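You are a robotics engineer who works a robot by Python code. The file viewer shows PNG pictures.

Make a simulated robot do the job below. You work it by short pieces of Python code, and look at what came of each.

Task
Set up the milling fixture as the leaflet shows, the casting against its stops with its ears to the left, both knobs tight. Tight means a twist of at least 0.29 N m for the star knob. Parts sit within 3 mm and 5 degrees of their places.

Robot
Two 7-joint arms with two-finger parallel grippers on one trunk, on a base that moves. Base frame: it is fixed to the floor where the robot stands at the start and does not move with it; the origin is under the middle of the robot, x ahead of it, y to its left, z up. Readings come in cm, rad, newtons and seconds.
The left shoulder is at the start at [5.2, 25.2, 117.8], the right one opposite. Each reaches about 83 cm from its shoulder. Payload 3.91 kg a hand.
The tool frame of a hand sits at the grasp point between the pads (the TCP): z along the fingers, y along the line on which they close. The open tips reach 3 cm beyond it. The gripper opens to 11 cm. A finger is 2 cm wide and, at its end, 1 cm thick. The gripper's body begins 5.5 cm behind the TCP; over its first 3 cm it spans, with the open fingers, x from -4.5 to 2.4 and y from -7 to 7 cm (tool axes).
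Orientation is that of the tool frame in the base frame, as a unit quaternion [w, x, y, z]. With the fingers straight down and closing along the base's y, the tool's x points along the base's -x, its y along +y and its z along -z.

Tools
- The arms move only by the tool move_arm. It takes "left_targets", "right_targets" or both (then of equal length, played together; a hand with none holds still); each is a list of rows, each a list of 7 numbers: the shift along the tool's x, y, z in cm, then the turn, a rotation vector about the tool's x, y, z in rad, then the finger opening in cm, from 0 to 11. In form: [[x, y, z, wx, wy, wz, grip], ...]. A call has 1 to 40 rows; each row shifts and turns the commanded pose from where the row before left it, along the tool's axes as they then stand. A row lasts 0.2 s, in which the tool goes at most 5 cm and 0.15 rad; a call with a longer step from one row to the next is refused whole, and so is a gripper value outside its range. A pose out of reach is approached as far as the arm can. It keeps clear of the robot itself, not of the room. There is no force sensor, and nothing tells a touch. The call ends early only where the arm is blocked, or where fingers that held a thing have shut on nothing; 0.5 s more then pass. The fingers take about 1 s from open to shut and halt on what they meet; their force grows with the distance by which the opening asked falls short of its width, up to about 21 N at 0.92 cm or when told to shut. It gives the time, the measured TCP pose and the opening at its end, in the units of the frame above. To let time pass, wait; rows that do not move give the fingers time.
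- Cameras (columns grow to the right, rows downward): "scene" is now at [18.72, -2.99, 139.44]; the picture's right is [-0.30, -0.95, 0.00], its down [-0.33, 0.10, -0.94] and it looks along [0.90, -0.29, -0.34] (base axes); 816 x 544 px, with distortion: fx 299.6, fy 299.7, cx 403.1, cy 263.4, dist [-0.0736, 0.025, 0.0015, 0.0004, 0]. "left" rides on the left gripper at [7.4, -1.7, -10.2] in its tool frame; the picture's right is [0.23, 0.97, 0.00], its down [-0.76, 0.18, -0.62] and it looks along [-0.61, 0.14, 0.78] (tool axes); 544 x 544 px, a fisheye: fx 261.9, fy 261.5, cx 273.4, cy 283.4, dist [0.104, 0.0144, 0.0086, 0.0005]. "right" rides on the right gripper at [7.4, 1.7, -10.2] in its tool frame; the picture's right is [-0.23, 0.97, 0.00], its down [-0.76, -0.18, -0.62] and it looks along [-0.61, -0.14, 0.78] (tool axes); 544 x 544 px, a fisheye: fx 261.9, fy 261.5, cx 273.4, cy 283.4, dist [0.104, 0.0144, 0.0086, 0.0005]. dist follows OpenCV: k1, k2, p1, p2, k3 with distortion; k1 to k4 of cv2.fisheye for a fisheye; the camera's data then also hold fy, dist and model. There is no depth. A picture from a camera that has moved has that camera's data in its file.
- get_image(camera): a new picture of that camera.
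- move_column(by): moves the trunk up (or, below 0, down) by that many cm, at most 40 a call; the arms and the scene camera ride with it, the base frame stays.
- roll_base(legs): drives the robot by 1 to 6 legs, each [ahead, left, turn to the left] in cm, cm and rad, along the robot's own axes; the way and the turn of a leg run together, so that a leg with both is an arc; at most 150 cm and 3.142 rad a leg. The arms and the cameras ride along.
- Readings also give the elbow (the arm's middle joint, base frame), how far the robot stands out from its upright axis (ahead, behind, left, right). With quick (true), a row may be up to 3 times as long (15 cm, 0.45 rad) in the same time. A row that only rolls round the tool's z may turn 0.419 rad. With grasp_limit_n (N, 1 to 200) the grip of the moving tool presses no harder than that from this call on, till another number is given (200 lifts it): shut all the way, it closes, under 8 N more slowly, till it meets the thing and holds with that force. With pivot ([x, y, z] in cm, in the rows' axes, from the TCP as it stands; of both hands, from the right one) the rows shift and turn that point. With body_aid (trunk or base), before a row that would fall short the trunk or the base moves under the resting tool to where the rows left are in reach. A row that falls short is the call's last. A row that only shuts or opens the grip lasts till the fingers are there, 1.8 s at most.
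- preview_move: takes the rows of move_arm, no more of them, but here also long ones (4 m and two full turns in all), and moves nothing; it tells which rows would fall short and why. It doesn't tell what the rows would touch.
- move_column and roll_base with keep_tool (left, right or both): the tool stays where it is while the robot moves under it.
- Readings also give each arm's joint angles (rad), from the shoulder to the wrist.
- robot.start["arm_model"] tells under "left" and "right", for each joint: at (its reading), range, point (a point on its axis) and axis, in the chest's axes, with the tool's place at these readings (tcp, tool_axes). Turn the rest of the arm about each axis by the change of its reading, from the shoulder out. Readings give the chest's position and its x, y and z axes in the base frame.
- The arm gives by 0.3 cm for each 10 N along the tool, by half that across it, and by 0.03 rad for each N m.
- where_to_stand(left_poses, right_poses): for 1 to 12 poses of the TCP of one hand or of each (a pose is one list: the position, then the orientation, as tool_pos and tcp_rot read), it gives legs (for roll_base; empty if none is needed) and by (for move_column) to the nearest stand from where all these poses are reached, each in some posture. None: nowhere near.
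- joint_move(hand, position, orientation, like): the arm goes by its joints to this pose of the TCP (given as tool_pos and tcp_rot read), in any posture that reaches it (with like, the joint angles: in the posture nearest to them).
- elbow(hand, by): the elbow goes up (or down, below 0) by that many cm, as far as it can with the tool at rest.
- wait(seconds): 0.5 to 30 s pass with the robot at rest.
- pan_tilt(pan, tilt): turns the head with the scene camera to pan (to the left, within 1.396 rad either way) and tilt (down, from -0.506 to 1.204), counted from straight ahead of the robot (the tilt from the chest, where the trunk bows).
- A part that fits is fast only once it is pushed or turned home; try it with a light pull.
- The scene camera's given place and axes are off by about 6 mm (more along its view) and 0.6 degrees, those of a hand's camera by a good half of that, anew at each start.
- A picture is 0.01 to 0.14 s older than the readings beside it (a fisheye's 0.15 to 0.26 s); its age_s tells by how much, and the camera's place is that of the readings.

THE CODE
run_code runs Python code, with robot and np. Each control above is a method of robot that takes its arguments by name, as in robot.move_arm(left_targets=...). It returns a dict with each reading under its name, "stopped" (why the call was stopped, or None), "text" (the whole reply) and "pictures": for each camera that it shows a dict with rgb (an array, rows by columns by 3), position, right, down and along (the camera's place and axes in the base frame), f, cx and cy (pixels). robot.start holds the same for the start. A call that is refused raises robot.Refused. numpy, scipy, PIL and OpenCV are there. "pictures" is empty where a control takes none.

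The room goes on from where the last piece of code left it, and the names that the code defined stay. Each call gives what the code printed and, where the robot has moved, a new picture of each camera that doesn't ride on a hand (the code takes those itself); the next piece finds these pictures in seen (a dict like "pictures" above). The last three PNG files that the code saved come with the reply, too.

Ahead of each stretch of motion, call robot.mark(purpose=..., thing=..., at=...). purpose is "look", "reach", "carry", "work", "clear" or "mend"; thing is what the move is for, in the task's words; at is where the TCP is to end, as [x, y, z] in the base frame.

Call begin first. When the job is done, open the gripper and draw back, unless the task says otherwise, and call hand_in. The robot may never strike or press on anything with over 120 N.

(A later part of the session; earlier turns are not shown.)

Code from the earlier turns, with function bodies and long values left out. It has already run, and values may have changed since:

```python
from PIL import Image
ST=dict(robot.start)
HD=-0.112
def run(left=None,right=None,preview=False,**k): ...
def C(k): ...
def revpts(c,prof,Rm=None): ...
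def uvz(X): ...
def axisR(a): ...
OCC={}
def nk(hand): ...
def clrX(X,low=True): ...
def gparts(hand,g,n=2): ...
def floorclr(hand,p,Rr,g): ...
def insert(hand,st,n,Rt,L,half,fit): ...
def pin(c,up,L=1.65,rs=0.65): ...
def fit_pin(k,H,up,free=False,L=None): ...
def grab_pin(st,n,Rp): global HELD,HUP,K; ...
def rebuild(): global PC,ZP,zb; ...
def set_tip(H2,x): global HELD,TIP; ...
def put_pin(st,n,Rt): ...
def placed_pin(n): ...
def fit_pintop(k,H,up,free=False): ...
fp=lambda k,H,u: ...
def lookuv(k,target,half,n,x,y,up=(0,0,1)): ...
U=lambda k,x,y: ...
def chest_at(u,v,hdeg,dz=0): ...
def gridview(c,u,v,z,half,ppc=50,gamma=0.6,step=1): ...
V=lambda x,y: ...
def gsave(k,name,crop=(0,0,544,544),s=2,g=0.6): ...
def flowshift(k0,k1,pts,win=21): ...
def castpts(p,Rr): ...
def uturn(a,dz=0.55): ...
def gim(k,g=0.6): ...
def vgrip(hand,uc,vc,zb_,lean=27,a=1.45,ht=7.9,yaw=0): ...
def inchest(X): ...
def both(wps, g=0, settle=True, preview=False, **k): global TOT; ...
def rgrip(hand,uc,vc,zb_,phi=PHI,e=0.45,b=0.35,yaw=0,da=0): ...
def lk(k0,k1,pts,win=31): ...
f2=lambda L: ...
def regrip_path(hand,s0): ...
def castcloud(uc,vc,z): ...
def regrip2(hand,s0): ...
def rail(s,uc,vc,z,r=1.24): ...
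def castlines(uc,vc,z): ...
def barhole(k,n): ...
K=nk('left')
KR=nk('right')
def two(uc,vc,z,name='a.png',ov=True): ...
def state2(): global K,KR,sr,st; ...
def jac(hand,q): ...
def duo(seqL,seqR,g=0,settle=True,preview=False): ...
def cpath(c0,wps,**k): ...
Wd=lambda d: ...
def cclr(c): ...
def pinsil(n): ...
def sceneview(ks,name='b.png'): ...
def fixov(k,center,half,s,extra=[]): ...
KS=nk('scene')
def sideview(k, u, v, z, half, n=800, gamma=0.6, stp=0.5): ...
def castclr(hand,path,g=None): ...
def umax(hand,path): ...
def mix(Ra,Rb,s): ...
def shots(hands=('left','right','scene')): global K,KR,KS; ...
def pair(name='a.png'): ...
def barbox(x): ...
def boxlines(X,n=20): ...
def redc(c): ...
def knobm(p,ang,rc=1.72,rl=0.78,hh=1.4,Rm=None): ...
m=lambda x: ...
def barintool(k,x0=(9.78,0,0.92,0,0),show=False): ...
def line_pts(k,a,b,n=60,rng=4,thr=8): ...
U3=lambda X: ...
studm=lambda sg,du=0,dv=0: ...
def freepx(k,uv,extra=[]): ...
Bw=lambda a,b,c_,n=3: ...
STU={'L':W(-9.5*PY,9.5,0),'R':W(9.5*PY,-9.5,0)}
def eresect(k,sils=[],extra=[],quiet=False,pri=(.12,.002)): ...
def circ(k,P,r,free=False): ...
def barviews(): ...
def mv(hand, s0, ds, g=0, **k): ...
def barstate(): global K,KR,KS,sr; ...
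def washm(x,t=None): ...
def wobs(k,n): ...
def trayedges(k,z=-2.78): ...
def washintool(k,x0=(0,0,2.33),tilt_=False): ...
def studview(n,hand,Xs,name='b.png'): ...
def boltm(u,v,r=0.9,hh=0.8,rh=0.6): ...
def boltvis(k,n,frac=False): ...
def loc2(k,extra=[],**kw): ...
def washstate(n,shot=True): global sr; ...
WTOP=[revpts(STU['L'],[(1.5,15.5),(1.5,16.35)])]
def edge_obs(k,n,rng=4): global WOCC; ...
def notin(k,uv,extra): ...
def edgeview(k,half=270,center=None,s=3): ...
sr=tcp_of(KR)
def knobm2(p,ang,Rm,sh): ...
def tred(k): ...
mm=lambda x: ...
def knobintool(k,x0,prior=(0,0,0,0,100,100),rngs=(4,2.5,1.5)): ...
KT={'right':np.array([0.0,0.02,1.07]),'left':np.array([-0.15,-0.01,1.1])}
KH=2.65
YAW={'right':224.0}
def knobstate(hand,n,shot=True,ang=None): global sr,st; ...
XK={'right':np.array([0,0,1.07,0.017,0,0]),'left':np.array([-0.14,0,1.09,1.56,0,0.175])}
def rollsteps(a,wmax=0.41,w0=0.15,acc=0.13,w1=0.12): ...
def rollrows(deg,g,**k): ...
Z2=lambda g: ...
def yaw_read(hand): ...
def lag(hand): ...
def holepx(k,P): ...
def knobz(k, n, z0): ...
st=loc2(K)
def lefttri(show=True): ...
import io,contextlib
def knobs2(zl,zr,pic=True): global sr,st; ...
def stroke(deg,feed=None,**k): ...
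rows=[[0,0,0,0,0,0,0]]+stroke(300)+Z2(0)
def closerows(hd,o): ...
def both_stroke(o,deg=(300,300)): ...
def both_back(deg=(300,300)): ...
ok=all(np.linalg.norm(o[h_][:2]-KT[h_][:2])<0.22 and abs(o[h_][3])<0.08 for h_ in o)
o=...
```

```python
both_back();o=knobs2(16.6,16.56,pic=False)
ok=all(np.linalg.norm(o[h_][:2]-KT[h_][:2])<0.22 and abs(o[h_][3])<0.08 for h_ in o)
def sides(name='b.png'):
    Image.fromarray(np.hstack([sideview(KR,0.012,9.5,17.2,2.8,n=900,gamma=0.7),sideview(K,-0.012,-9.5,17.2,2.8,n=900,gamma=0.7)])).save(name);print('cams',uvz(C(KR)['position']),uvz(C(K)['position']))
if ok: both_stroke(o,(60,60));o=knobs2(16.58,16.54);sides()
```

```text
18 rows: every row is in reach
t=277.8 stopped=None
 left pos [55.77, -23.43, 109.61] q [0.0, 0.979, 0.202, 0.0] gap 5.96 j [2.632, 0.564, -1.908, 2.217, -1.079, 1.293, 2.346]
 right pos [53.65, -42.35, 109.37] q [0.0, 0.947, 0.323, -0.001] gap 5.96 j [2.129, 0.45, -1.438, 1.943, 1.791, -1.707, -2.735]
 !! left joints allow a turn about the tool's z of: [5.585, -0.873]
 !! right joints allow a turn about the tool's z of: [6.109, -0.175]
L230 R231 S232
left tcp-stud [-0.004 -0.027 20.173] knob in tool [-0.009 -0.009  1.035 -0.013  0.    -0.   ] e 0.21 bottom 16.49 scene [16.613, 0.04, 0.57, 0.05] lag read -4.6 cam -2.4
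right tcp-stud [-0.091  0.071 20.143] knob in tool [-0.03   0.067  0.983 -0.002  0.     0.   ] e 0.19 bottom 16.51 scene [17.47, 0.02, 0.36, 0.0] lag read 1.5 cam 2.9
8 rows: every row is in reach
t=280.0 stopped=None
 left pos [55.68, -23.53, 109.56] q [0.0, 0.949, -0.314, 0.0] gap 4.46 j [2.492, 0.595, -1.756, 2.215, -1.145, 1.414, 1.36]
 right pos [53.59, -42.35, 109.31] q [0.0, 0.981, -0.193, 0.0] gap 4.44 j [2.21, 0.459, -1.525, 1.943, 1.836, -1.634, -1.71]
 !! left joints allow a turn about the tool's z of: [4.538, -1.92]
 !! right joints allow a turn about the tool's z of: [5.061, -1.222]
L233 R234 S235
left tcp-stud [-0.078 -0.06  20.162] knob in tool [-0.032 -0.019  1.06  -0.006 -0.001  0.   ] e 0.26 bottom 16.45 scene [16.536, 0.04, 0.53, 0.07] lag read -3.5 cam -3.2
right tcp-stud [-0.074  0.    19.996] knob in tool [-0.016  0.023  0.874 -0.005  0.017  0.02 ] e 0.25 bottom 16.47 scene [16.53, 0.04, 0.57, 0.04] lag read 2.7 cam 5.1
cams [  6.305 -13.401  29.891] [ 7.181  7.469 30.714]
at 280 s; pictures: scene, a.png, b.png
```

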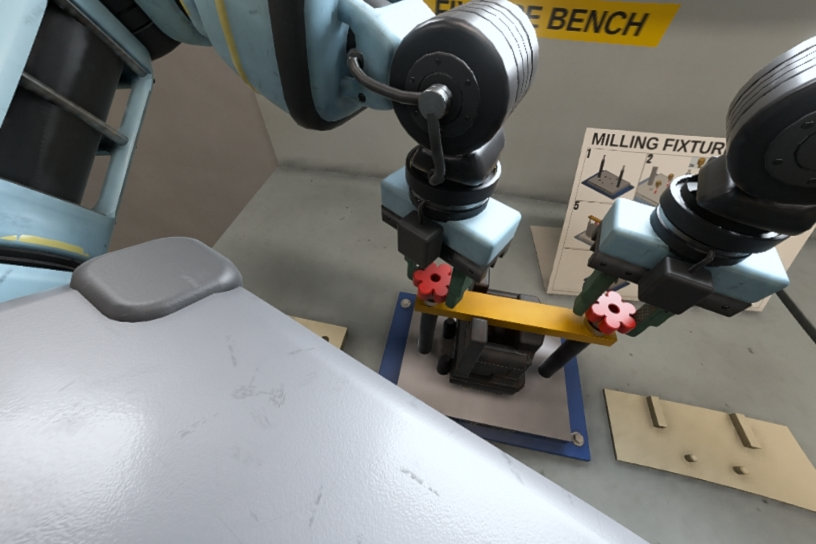

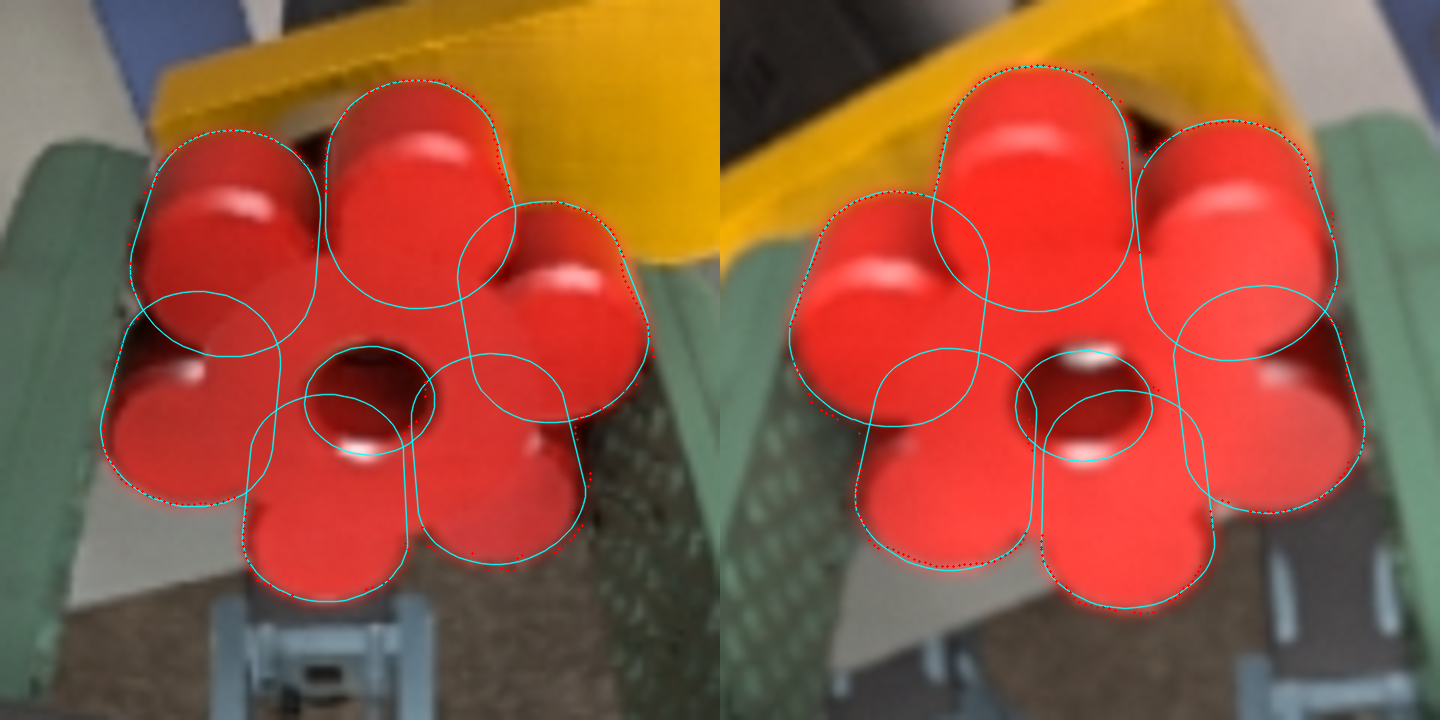

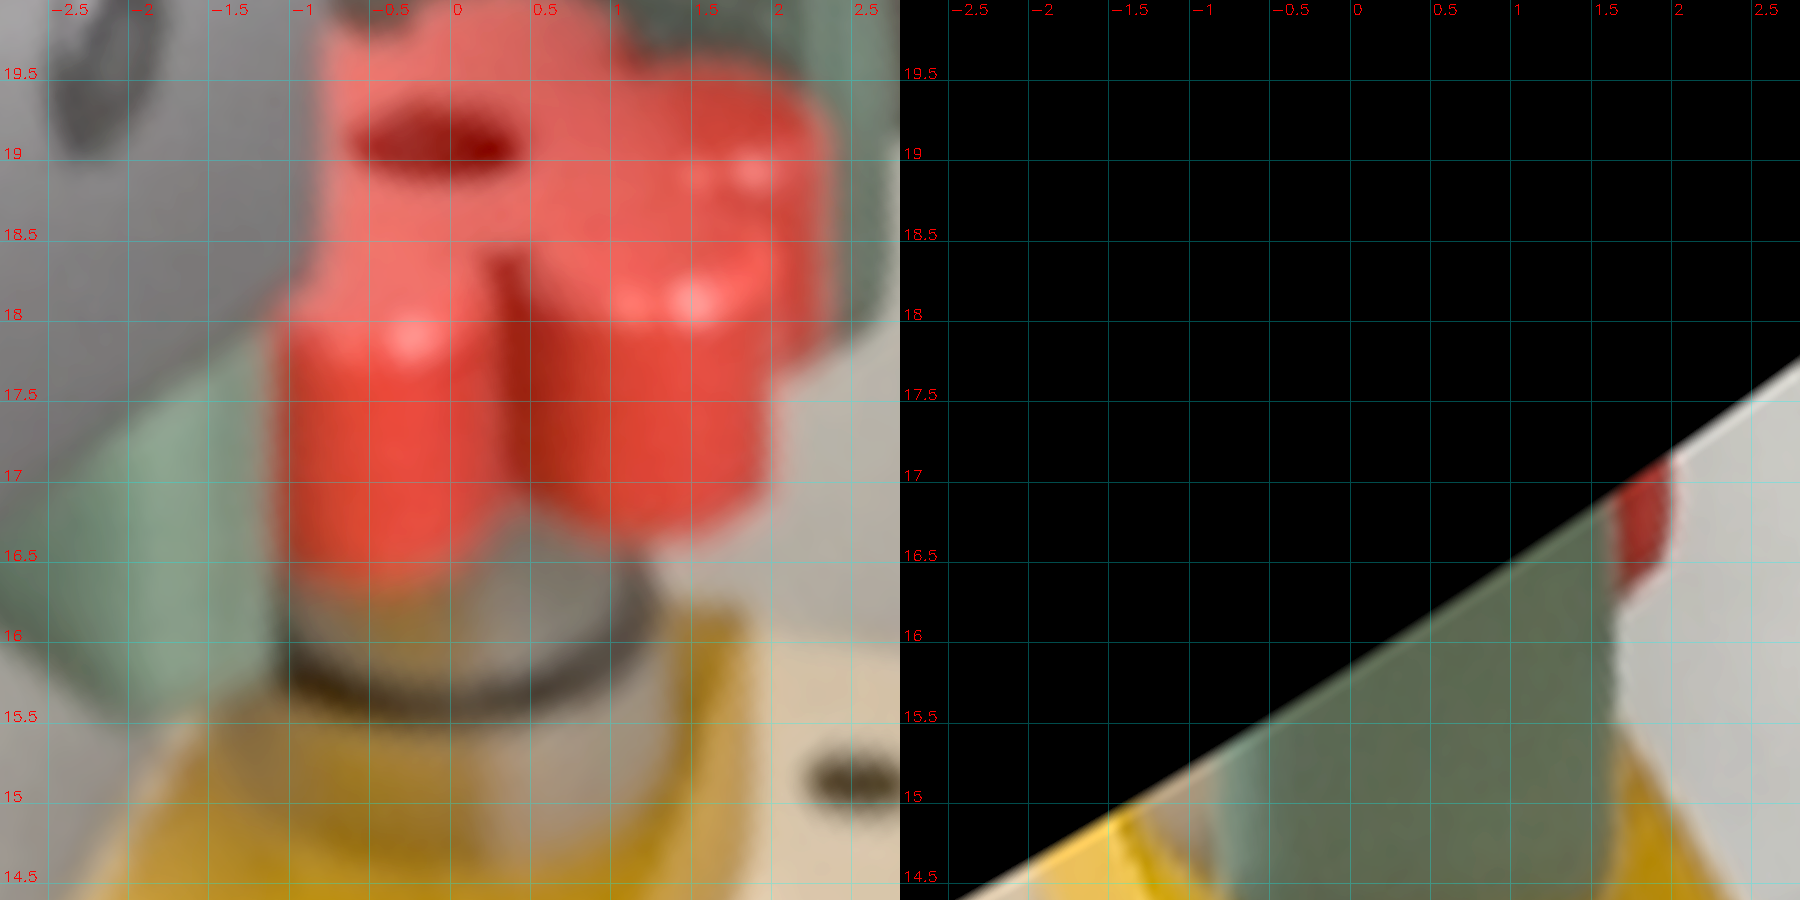

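```python
TURN={'left':960,'right':960}
def turn(dl,dr,wmax=0.3):
    a=(stroke(dl,wmax=wmax,feed=0 if dl<20 else None)+Z2(0)) if dl else None;b=(stroke(dr,wmax=wmax,feed=0 if dr<20 else None)+Z2(0)) if dr else None
    r=run(a,b);YAW['left']-=dl;YAW['right']-=dr;TURN['left']+=dl;TURN['right']+=dr;print(TURN,YAW)
    return knobs2(16.97-TURN['left']/2400,16.93-TURN['right']/2400)
def free(o): return {h_:(lag(h_)-LAG0[h_]<6 and abs(o[h_][3])<0.03 and ST[h_+'_finger_gap']<4.56) for h_ in o}
LAG0={'left':-4.5,'right':1.5}
o=turn(60,60);print(free(o))
if all(free(o).values()): o=turn(45,45);print(free(o))
sides()
```

```text
t=281.5 stopped=None
 left pos [55.67, -23.53, 109.54] q [0.001, -0.665, 0.747, 0.001] gap 4.46 j [2.374, 0.606, -1.635, 2.215, -1.196, 1.51, 0.354]
 right pos [53.55, -42.38, 109.29] q [0.0, 0.752, -0.659, -0.001] gap 4.44 j [2.283, 0.461, -1.611, 1.943, 1.878, -1.564, -0.682]
 !! left joints allow a turn about the tool's z of: [3.491, -2.967]
 !! right joints allow a turn about the tool's z of: [4.014, -2.269]
{'left': 1020, 'right': 1020} {'right': 104.0, 'left': 90.0}
L236 R237 S238
left tcp-stud [-0.051  0.041 20.148] knob in tool [-0.03  -0.005  1.053 -0.011 -0.     0.   ] e 0.20 bottom 16.44 scene [16.681, 0.08, 0.5, 0.16] lag read -4.0 cam 3.7
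right tcp-stud [-0.01   0.091 19.957] knob in tool [-0.019  0.013  0.934 -0.006 -0.     0.   ] e 0.29 bottom 16.37 scene [16.51, 0.04, 0.57, 0.08] lag read -0.7 cam 1.8
{'left': True, 'right': True}
t=283.0 stopped=None
 left pos [55.67, -23.53, 109.52] q [0.001, -0.329, 0.944, 0.0] gap 4.46 j [2.29, 0.609, -1.553, 2.218, -1.23, 1.573, -0.405]
 right pos [53.51, -42.38, 109.36] q [0.0, -0.441, 0.897, 0.001] gap 4.44 j [2.347, 0.456, -1.689, 1.944, 1.916, -1.497, 0.087]
 !! left joints allow a turn about the tool's z of: [2.618, -3.665]
 !! right joints allow a turn about the tool's z of: [3.316, -3.142]
{'left': 1065, 'right': 1065} {'right': 59.0, 'left': 45.0}
L239 R240 S241
left tcp-stud [ 0.023  0.017 20.129] knob in tool [-0.033 -0.003  1.083 -0.006 -0.     0.   ] e 0.21 bottom 16.40 scene [16.508, 0.04, 0.56, 0.1] lag read -2.7 cam 4.9
right tcp-stud [ 0.071 -0.052 19.904] knob in tool [-0.038  0.016  0.954 -0.003  0.     0.   ] e 0.30 bottom 16.30 scene [16.495, 0.34, 0.92, 0.09] lag read -3.9 cam -3.1
{'left': True, 'right': True}
cams [ -5.412 -14.731  29.765] [-3.684  2.934 30.644]
at 283 s; pictures: scene, a.png, b.png
```

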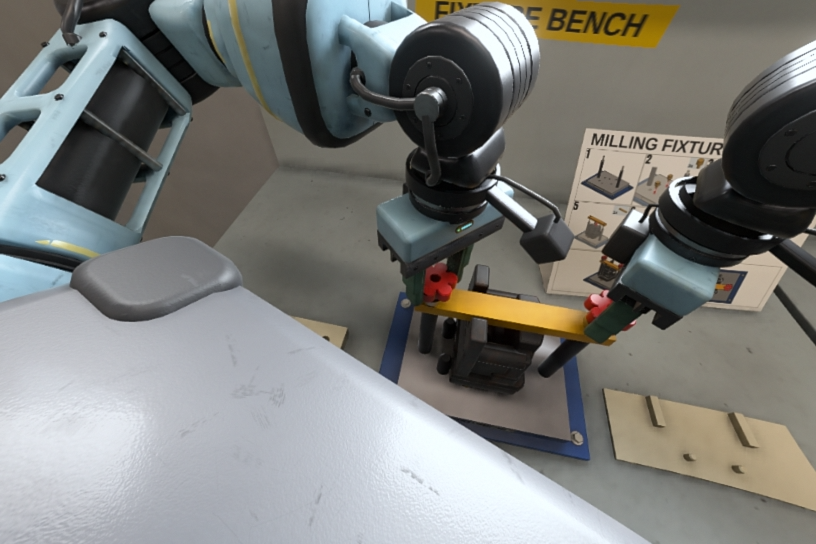

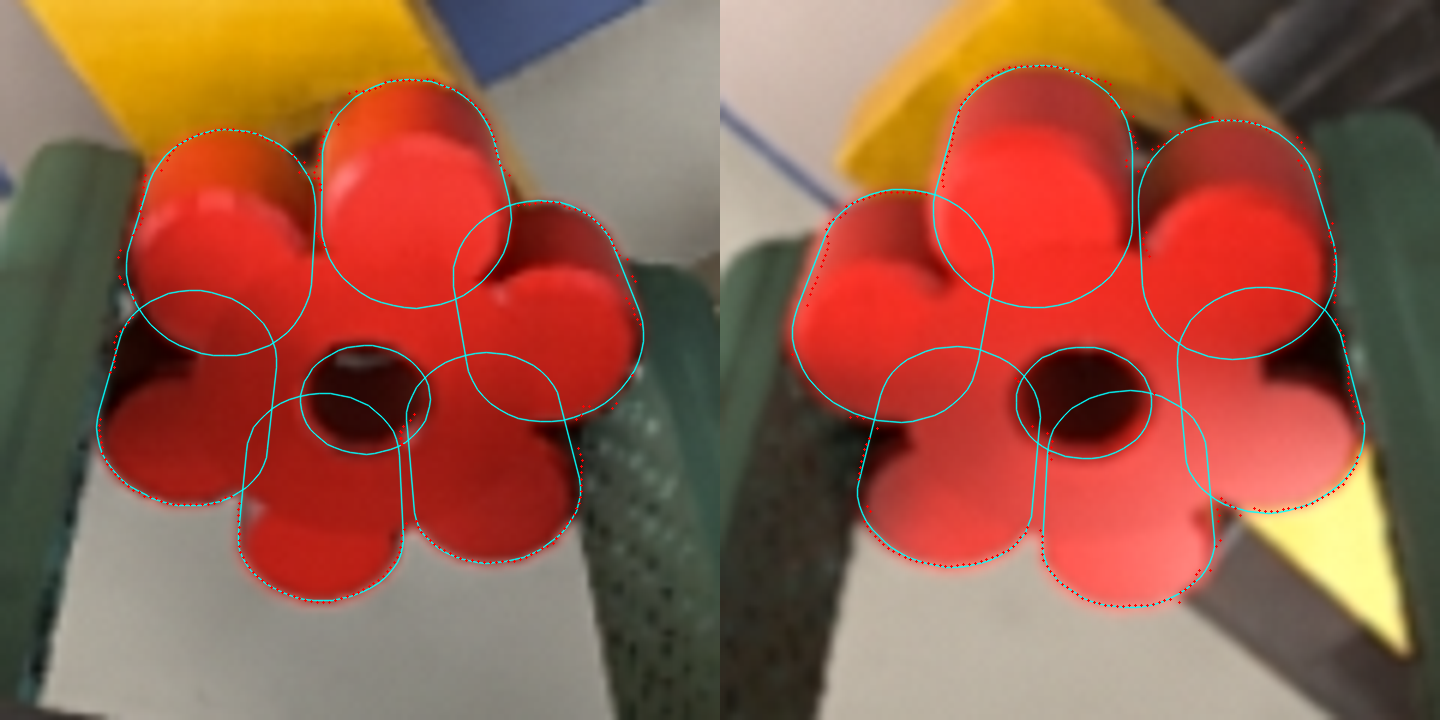

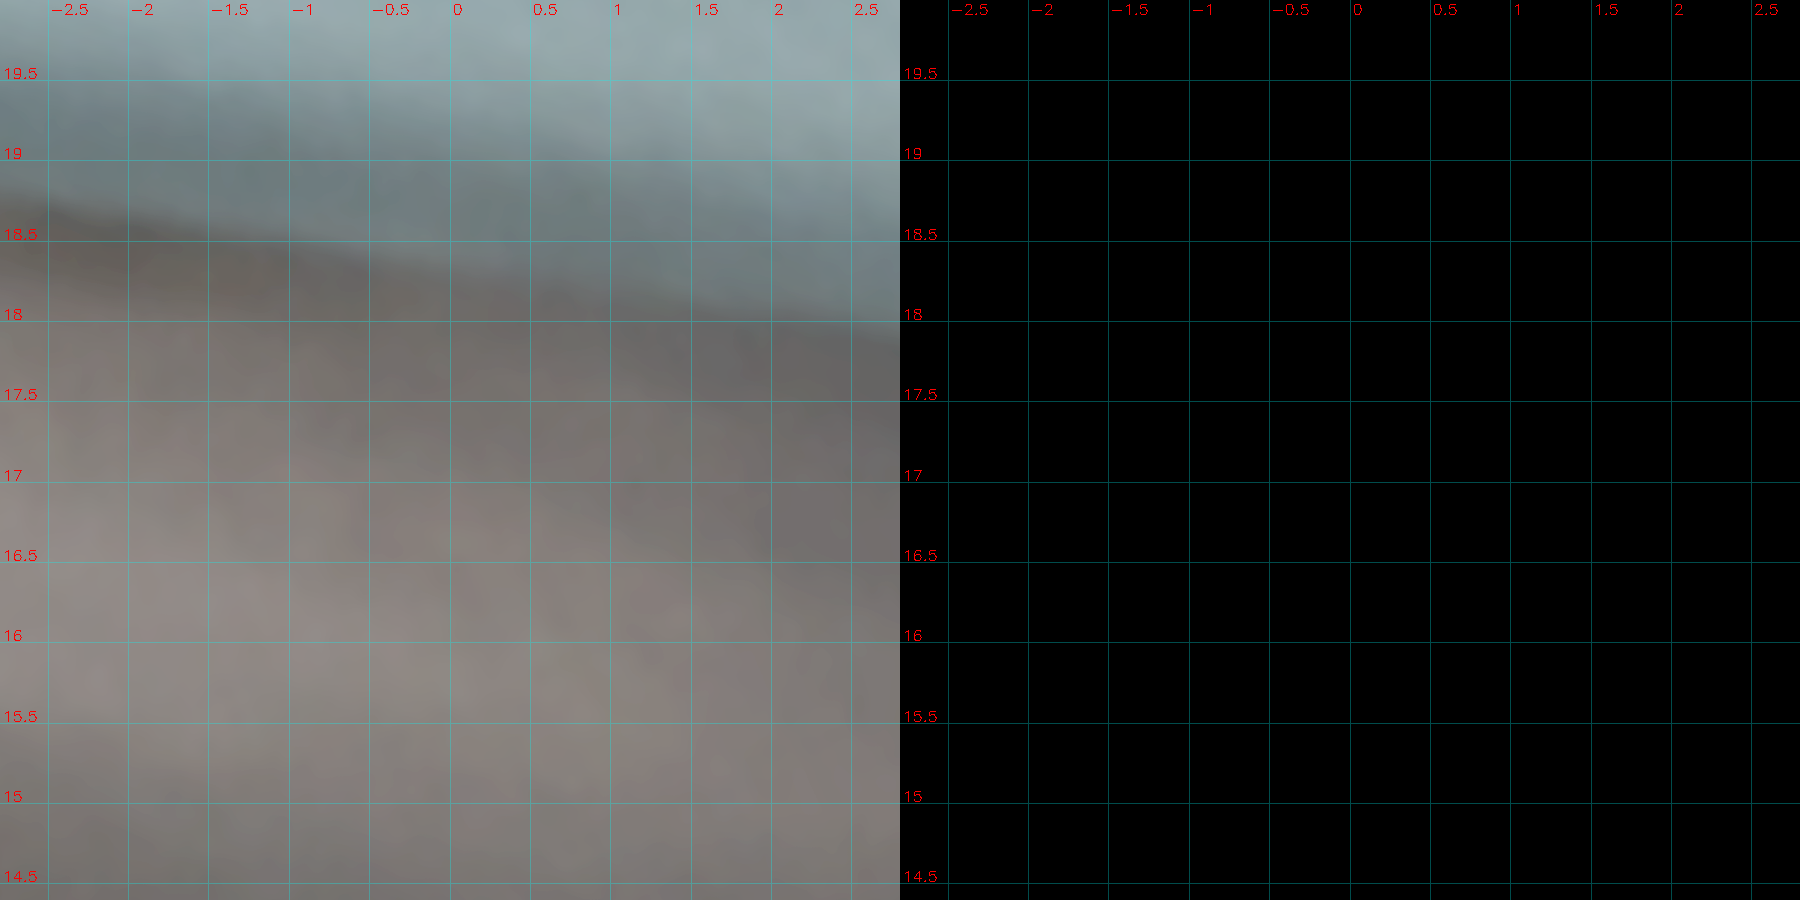

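```python
LAG0={'left':-4.0,'right':-1.5}
o=turn(45,45);print(free(o));sides()
```

```text
t=284.5 stopped=None
 left pos [55.81, -23.51, 109.52] q [0.001, 0.059, 0.998, 0.001] gap 4.46 j [2.21, 0.604, -1.466, 2.218, -1.258, 1.641, -1.171]
 right pos [53.49, -42.35, 109.34] q [0.001, -0.064, 0.998, 0.001] gap 4.44 j [2.421, 0.447, -1.77, 1.948, 1.962, -1.433, 0.85]
 !! left joints allow a turn about the tool's z of: [1.92, -4.538]
 !! right joints allow a turn about the tool's z of: [2.443, -3.84]
{'left': 1110, 'right': 1110} {'right': 14.0, 'left': 0.0}
L242 R243 S244
left tcp-stud [ 0.031  0.027 20.143] knob in tool [-0.02  -0.017  1.044 -0.001 -0.     0.   ] e 0.18 bottom 16.45 scene [16.505, 0.05, 0.54, 0.11] lag read -6.1 cam 4.9
right tcp-stud [ 0.06  -0.012 19.94 ] knob in tool [-0.056  0.026  0.968 -0.001  0.016 -0.001] e 0.37 bottom 16.32 scene [16.468, 0.02, 0.54, 0.17] lag read -4.3 cam -3.4
{'left': True, 'right': True}
cams [-7.473 -9.287 29.808] [-7.241  7.511 30.66 ]
at 285 s; pictures: scene, a.png, b.png
```

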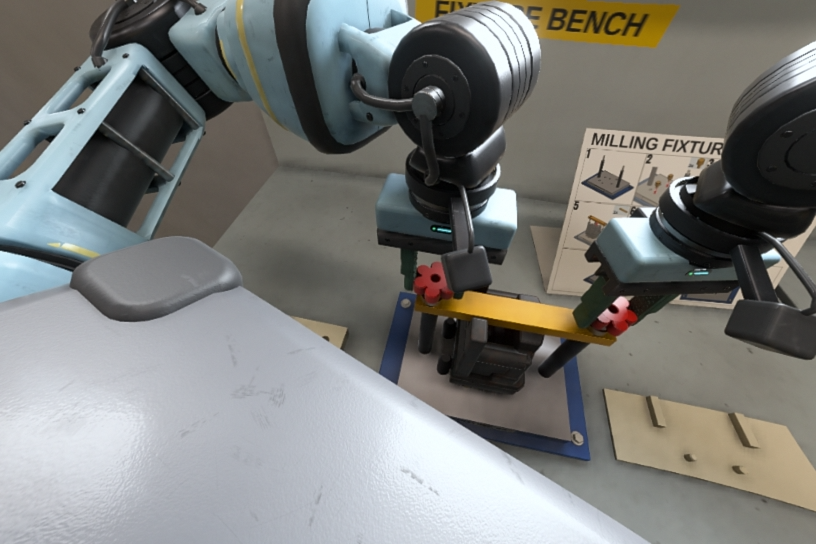

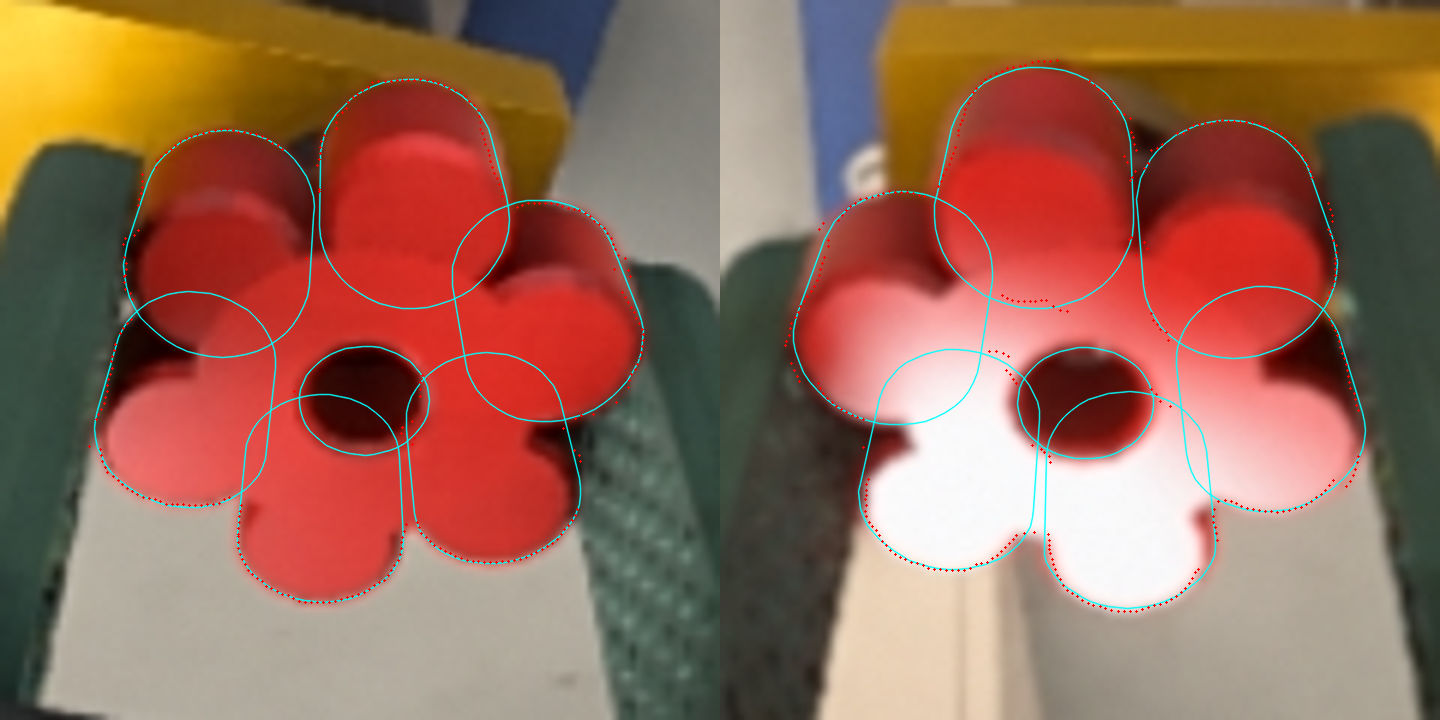

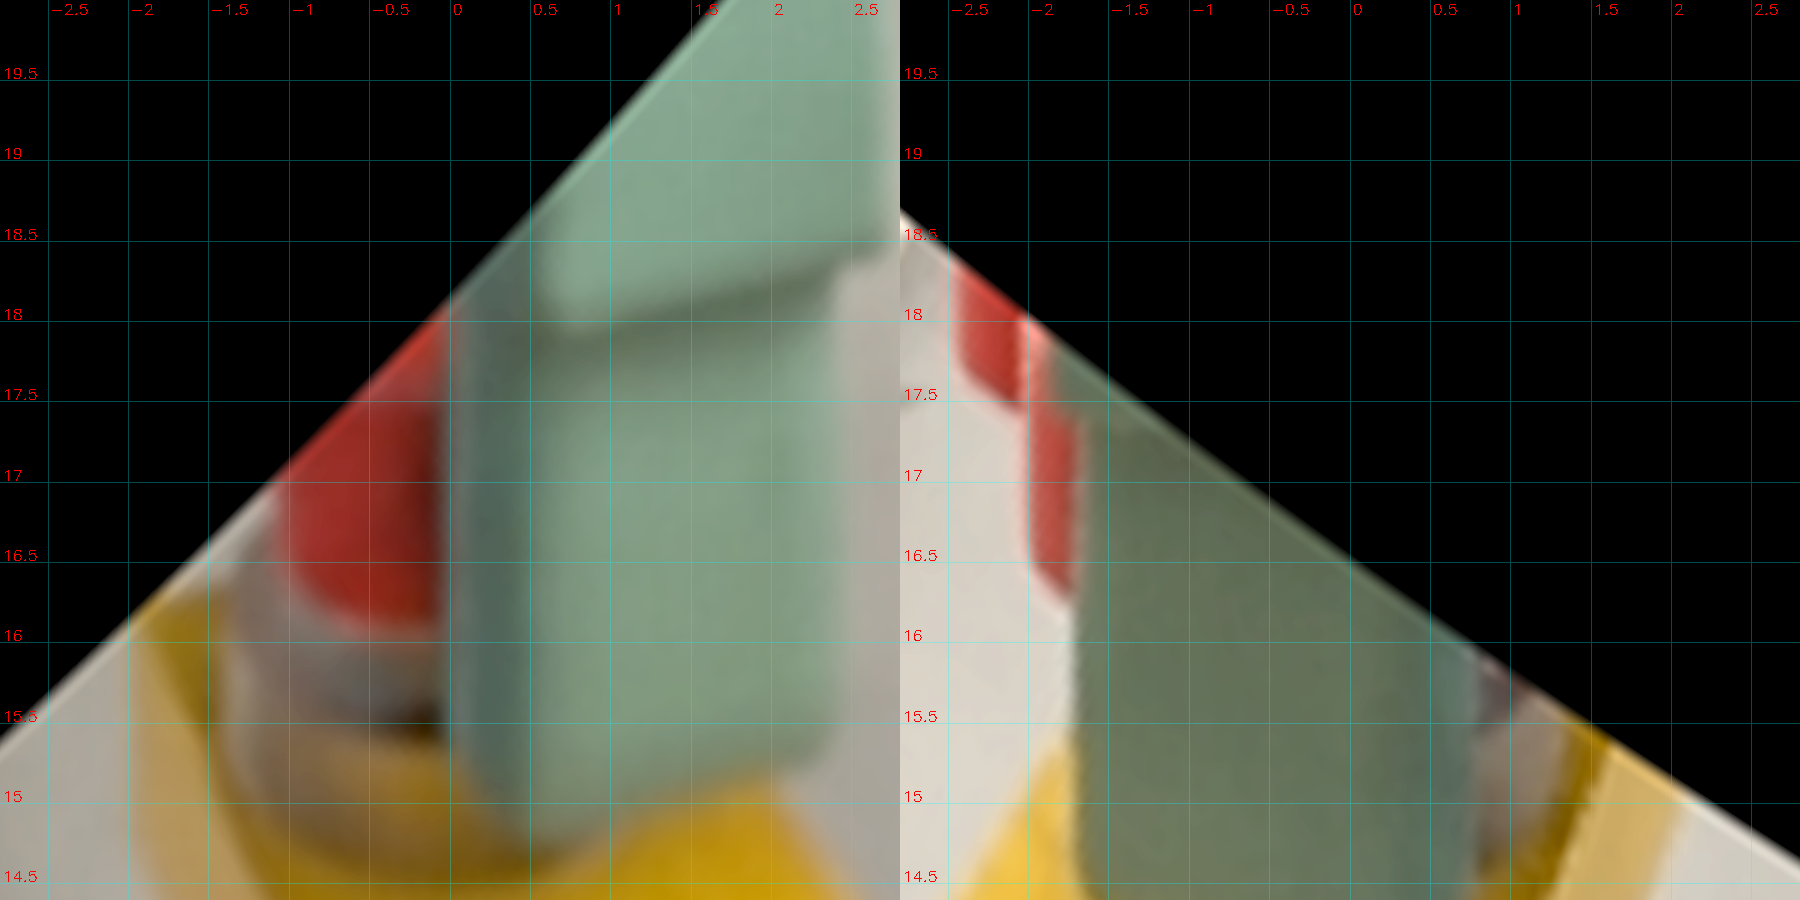

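```python
o=turn(45,45);print(free(o))
if all(free(o).values()): LAG0={'left':-6.0,'right':-1.0};o=turn(45,45);print(free(o))
```

```text
t=286.0 stopped=None
 left pos [55.81, -23.51, 109.5] q [0.001, 0.433, 0.901, 0.0] gap 4.46 j [2.155, 0.597, -1.405, 2.218, -1.276, 1.689, -1.936]
 right pos [53.51, -42.44, 109.31] q [0.001, 0.32, 0.947, 0.0] gap 4.44 j [2.513, 0.426, -1.871, 1.948, 2.025, -1.351, 1.593]
 !! left joints allow a turn about the tool's z of: [1.047, -5.236]
 !! right joints allow a turn about the tool's z of: [1.745, -4.712]
{'left': 1155, 'right': 1155} {'right': -31.0, 'left': -45.0}
L245 R246 S247
left tcp-stud [ 0.054  0.061 20.084] knob in tool [-0.055 -0.024  1.099 -0.005  0.    -0.   ] e 0.32 bottom 16.33 scene [16.449, 0.05, 0.53, 0.06] lag read 1.4 cam 4.4
right tcp-stud [ 0.003 -0.027 19.965] knob in tool [-0.014  0.012  0.91  -0.003  0.    -0.   ] e 0.35 bottom 16.41 scene [16.452, 0.03, 0.57, 0.04] lag read 1.3 cam 3.7
{'left': True, 'right': True}
t=287.5 stopped=None
 left pos [55.81, -23.51, 109.48] q [0.001, 0.748, 0.664, 0.0] gap 4.46 j [2.089, 0.586, -1.335, 2.217, -1.299, 1.745, -2.71]
 right pos [53.54, -42.42, 109.29] q [0.002, 0.659, 0.752, 0.0] gap 4.44 j [2.616, 0.389, -1.988, 1.948, 2.103, -1.257, 2.328]
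 !! left joints allow a turn about the tool's z of: [0.349, -6.109]
 !! right joints allow a turn about the tool's z of: [0.873, -5.411]
{'left': 1200, 'right': 1200} {'right': -76.0, 'left': -90.0}
L248 R249 S250
left tcp-stud [ 0.106  0.013 20.047] knob in tool [-0.018 -0.053  1.026  0.012 -0.036  0.   ] e 0.40 bottom 16.37 scene [16.315, 0.05, 0.49, 0.08] lag read -6.8 cam 0.5
right tcp-stud [-0.03  -0.012 19.907] knob in tool [-0.031  0.011  0.951 -0.001  0.014  0.   ] e 0.24 bottom 16.31 scene [16.44, 0.03, 0.57, 0.06] lag read -0.7 cam 3.4
{'left': True, 'right': True}
at 288 s; pictures: scene, a.png
```

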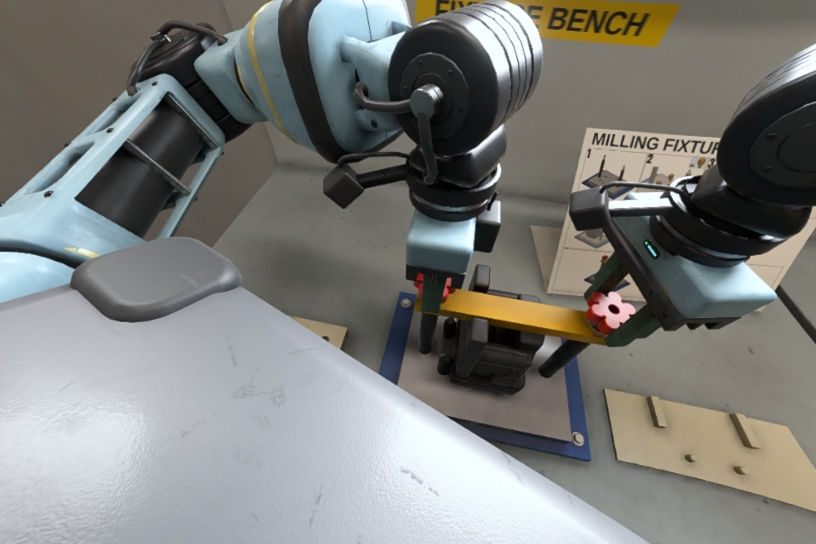

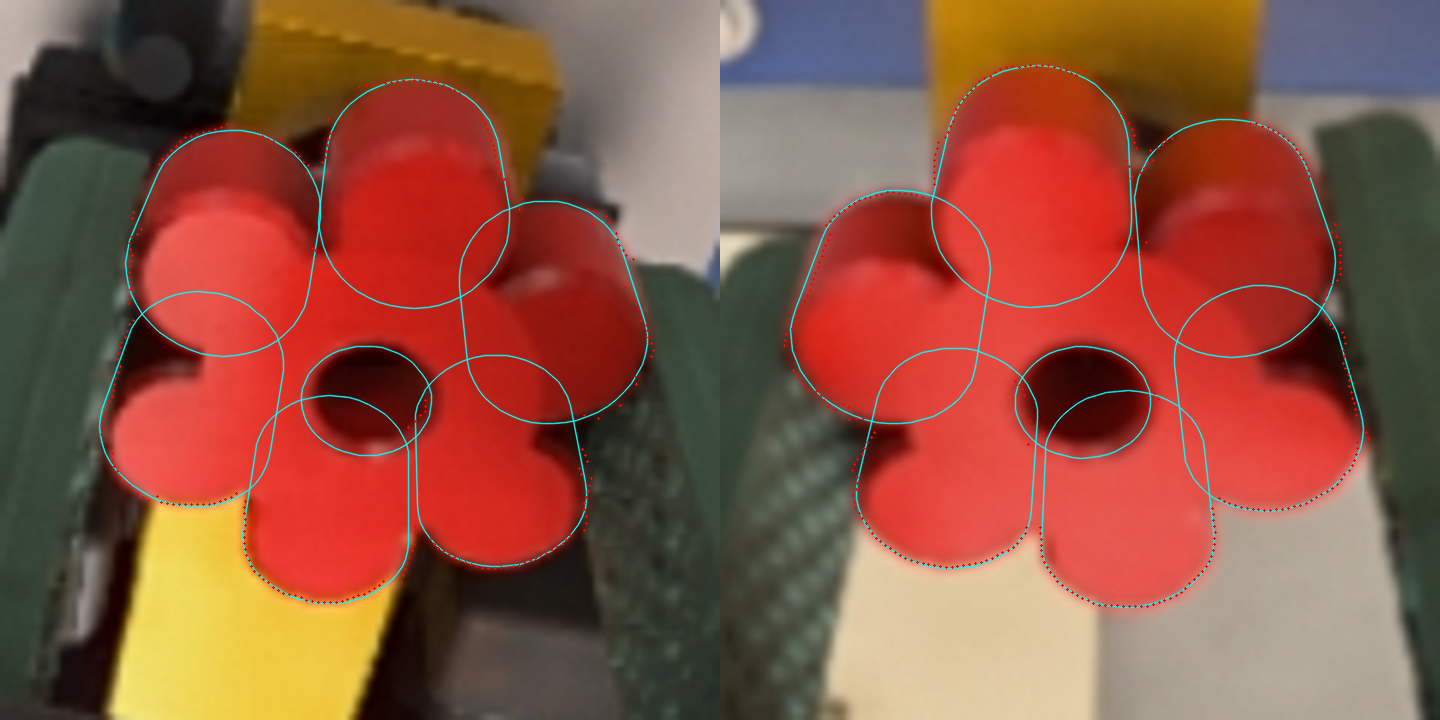

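```python
both_back();o=knobs2(16.47,16.44,pic=False)
ok=all(np.linalg.norm(o[h_][:2]-KT[h_][:2])<0.22 and abs(o[h_][3])<0.08 for h_ in o)
if ok:
    both_stroke(o,(60,60));TURN={'left':1260,'right':1260};o=knobs2(16.44,16.41);sides();LAG0={'left':-3.5,'right':2.0};print(free(o))
```

```text
18 rows: every row is in reach
t=291.9 stopped=None
 left pos [55.7, -23.63, 109.41] q [-0.001, 0.979, 0.203, 0.0] gap 5.96 j [2.63, 0.56, -1.904, 2.218, -1.086, 1.295, 2.354]
 right pos [53.41, -42.31, 109.39] q [-0.002, 0.946, 0.324, 0.0] gap 5.94 j [2.126, 0.452, -1.431, 1.944, 1.791, -1.71, -2.735]
 !! left joints allow a turn about the tool's z of: [5.585, -0.873]
 !! right joints allow a turn about the tool's z of: [6.109, -0.175]
L251 R252 S253
left tcp-stud [-0.011 -0.086 19.967] knob in tool [ 0.038 -0.046  0.942 -0.017 -0.    -0.   ] e 0.19 bottom 16.37 scene [16.474, 0.05, 0.55, 0.05] lag read -2.7 cam -0.2
right tcp-stud [-0.146  0.097 20.051] knob in tool [ 0.011  0.125  0.991 -0.001  0.    -0.   ] e 0.24 bottom 16.41 scene [14.396, 0.46, 2.84, 0.37] lag read 4.0 cam 2.5
9 rows: every row is in reach
t=294.7 stopped=None
 left pos [55.63, -23.52, 109.42] q [0.0, 0.949, -0.314, 0.001] gap 4.46 j [2.478, 0.595, -1.761, 2.22, -1.161, 1.408, 1.365]
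 right pos [53.63, -42.28, 109.11] q [-0.001, 0.981, -0.192, 0.0] gap 4.47 j [2.19, 0.461, -1.52, 1.944, 1.824, -1.635, -1.71]
 !! left joints allow a turn about the tool's z of: [4.538, -1.92]
 !! right joints allow a turn about the tool's z of: [5.236, -1.222]
L254 R255 S256
left tcp-stud [-0.107 -0.045 19.946] knob in tool [-0.011 -0.015  0.965 -0.006 -0.    -0.   ] e 0.26 bottom 16.33 scene [16.415, 0.03, 0.54, 0.06] lag read -3.5 cam -3.2
right tcp-stud [-0.1    0.018 19.885] knob in tool [ 0.025  0.011  0.877 -0.002  0.     0.   ] e 0.28 bottom 16.36 scene [16.41, 0.04, 0.57, 0.04] lag read 4.7 cam 4.6
cams [  6.257 -13.409  29.784] [ 7.118  7.511 30.526]
{'left': True, 'right': True}
at 295 s; pictures: scene, a.png, b.png
```

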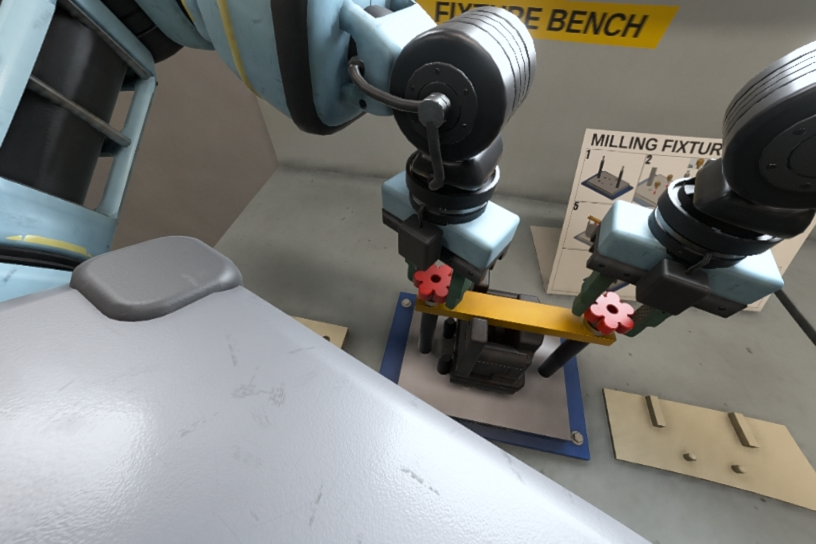

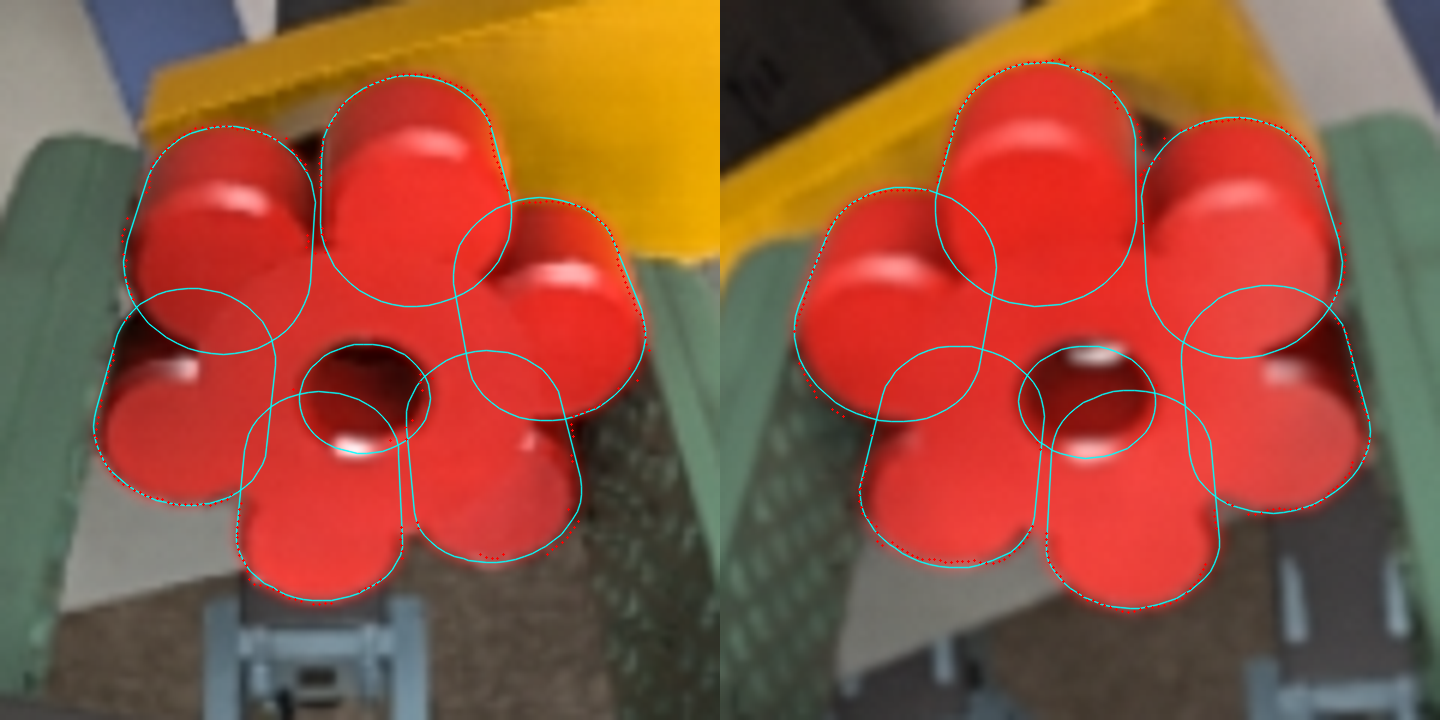

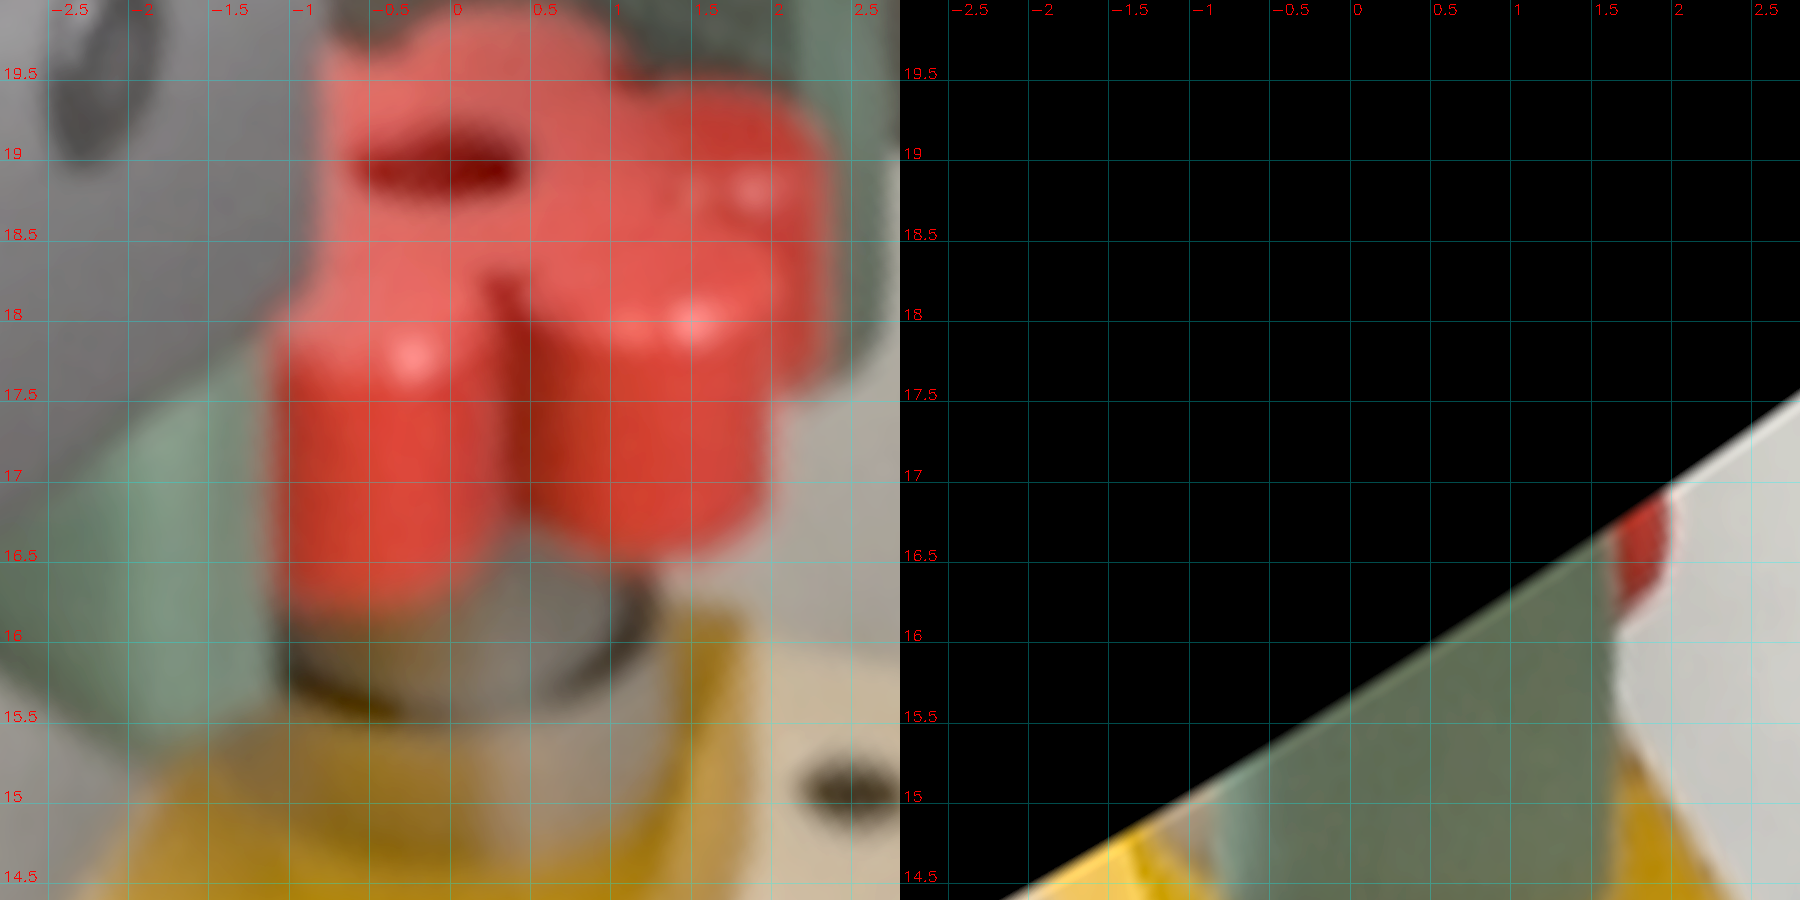

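```python
for d,l0 in ((60,(-4.0,-0.7)),(45,(-2.7,-3.9)),(45,(-6.1,-4.3))):
    LAG0={'left':l0[0],'right':l0[1]};o=turn(d,d);print(free(o))
    if not all(free(o).values()): break
```

```text
t=296.2 stopped=None
 left pos [55.65, -23.51, 109.4] q [0.0, -0.663, 0.749, 0.0] gap 4.46 j [2.361, 0.609, -1.632, 2.22, -1.206, 1.508, 0.353]
 right pos [53.61, -42.3, 109.09] q [-0.002, 0.751, -0.661, 0.0] gap 4.46 j [2.276, 0.463, -1.609, 1.946, 1.873, -1.562, -0.675]
 !! left joints allow a turn about the tool's z of: [3.491, -2.967]
 !! right joints allow a turn about the tool's z of: [4.189, -2.269]
{'left': 1320, 'right': 1320} {'right': 104.0, 'left': 90.0}
L257 R258 S259
left tcp-stud [-0.049  0.026 19.942] knob in tool [-0.002 -0.031  0.953 -0.006 -0.021  0.   ] e 0.21 bottom 16.34 scene [16.117, 0.05, 0.46, 0.13] lag read -9.7 cam 2.4
right tcp-stud [-0.024  0.163 19.843] knob in tool [ 0.033  0.025  0.868 -0.015 -0.     0.019] e 0.31 bottom 16.33 scene [16.391, 0.03, 0.57, 0.05] lag read -5.0 cam -3.2
{'left': True, 'right': True}
t=297.7 stopped=None
 left pos [55.67, -23.52, 109.38] q [-0.001, -0.329, 0.944, 0.0] gap 4.46 j [2.286, 0.609, -1.543, 2.217, -1.229, 1.58, -0.405]
 right pos [53.59, -42.29, 109.07] q [0.0, -0.444, 0.896, 0.0] gap 4.42 j [2.36, 0.457, -1.693, 1.948, 1.922, -1.494, 0.084]
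 !! left joints allow a turn about the tool's z of: [2.618, -3.665]
 !! right joints allow a turn about the tool's z of: [3.316, -3.142]
{'left': 1365, 'right': 1365} {'right': 59.0, 'left': 45.0}
L260 R261 S262
left tcp-stud [ 0.044  0.087 19.889] knob in tool [-0.006 -0.019  0.968 -0.008 -0.011  0.01 ] e 0.18 bottom 16.27 scene [16.378, 0.04, 0.57, 0.12] lag read -2.7 cam 3.5
right tcp-stud [ 0.081 -0.035 19.782] knob in tool [-0.017  0.017  0.969 -0.007  0.     0.   ] e 0.28 bottom 16.16 scene [16.373, 0.13, 0.77, 0.15] lag read 2.4 cam -0.3
{'left': True, 'right': np.False_}
at 298 s; pictures: scene, a.png
```

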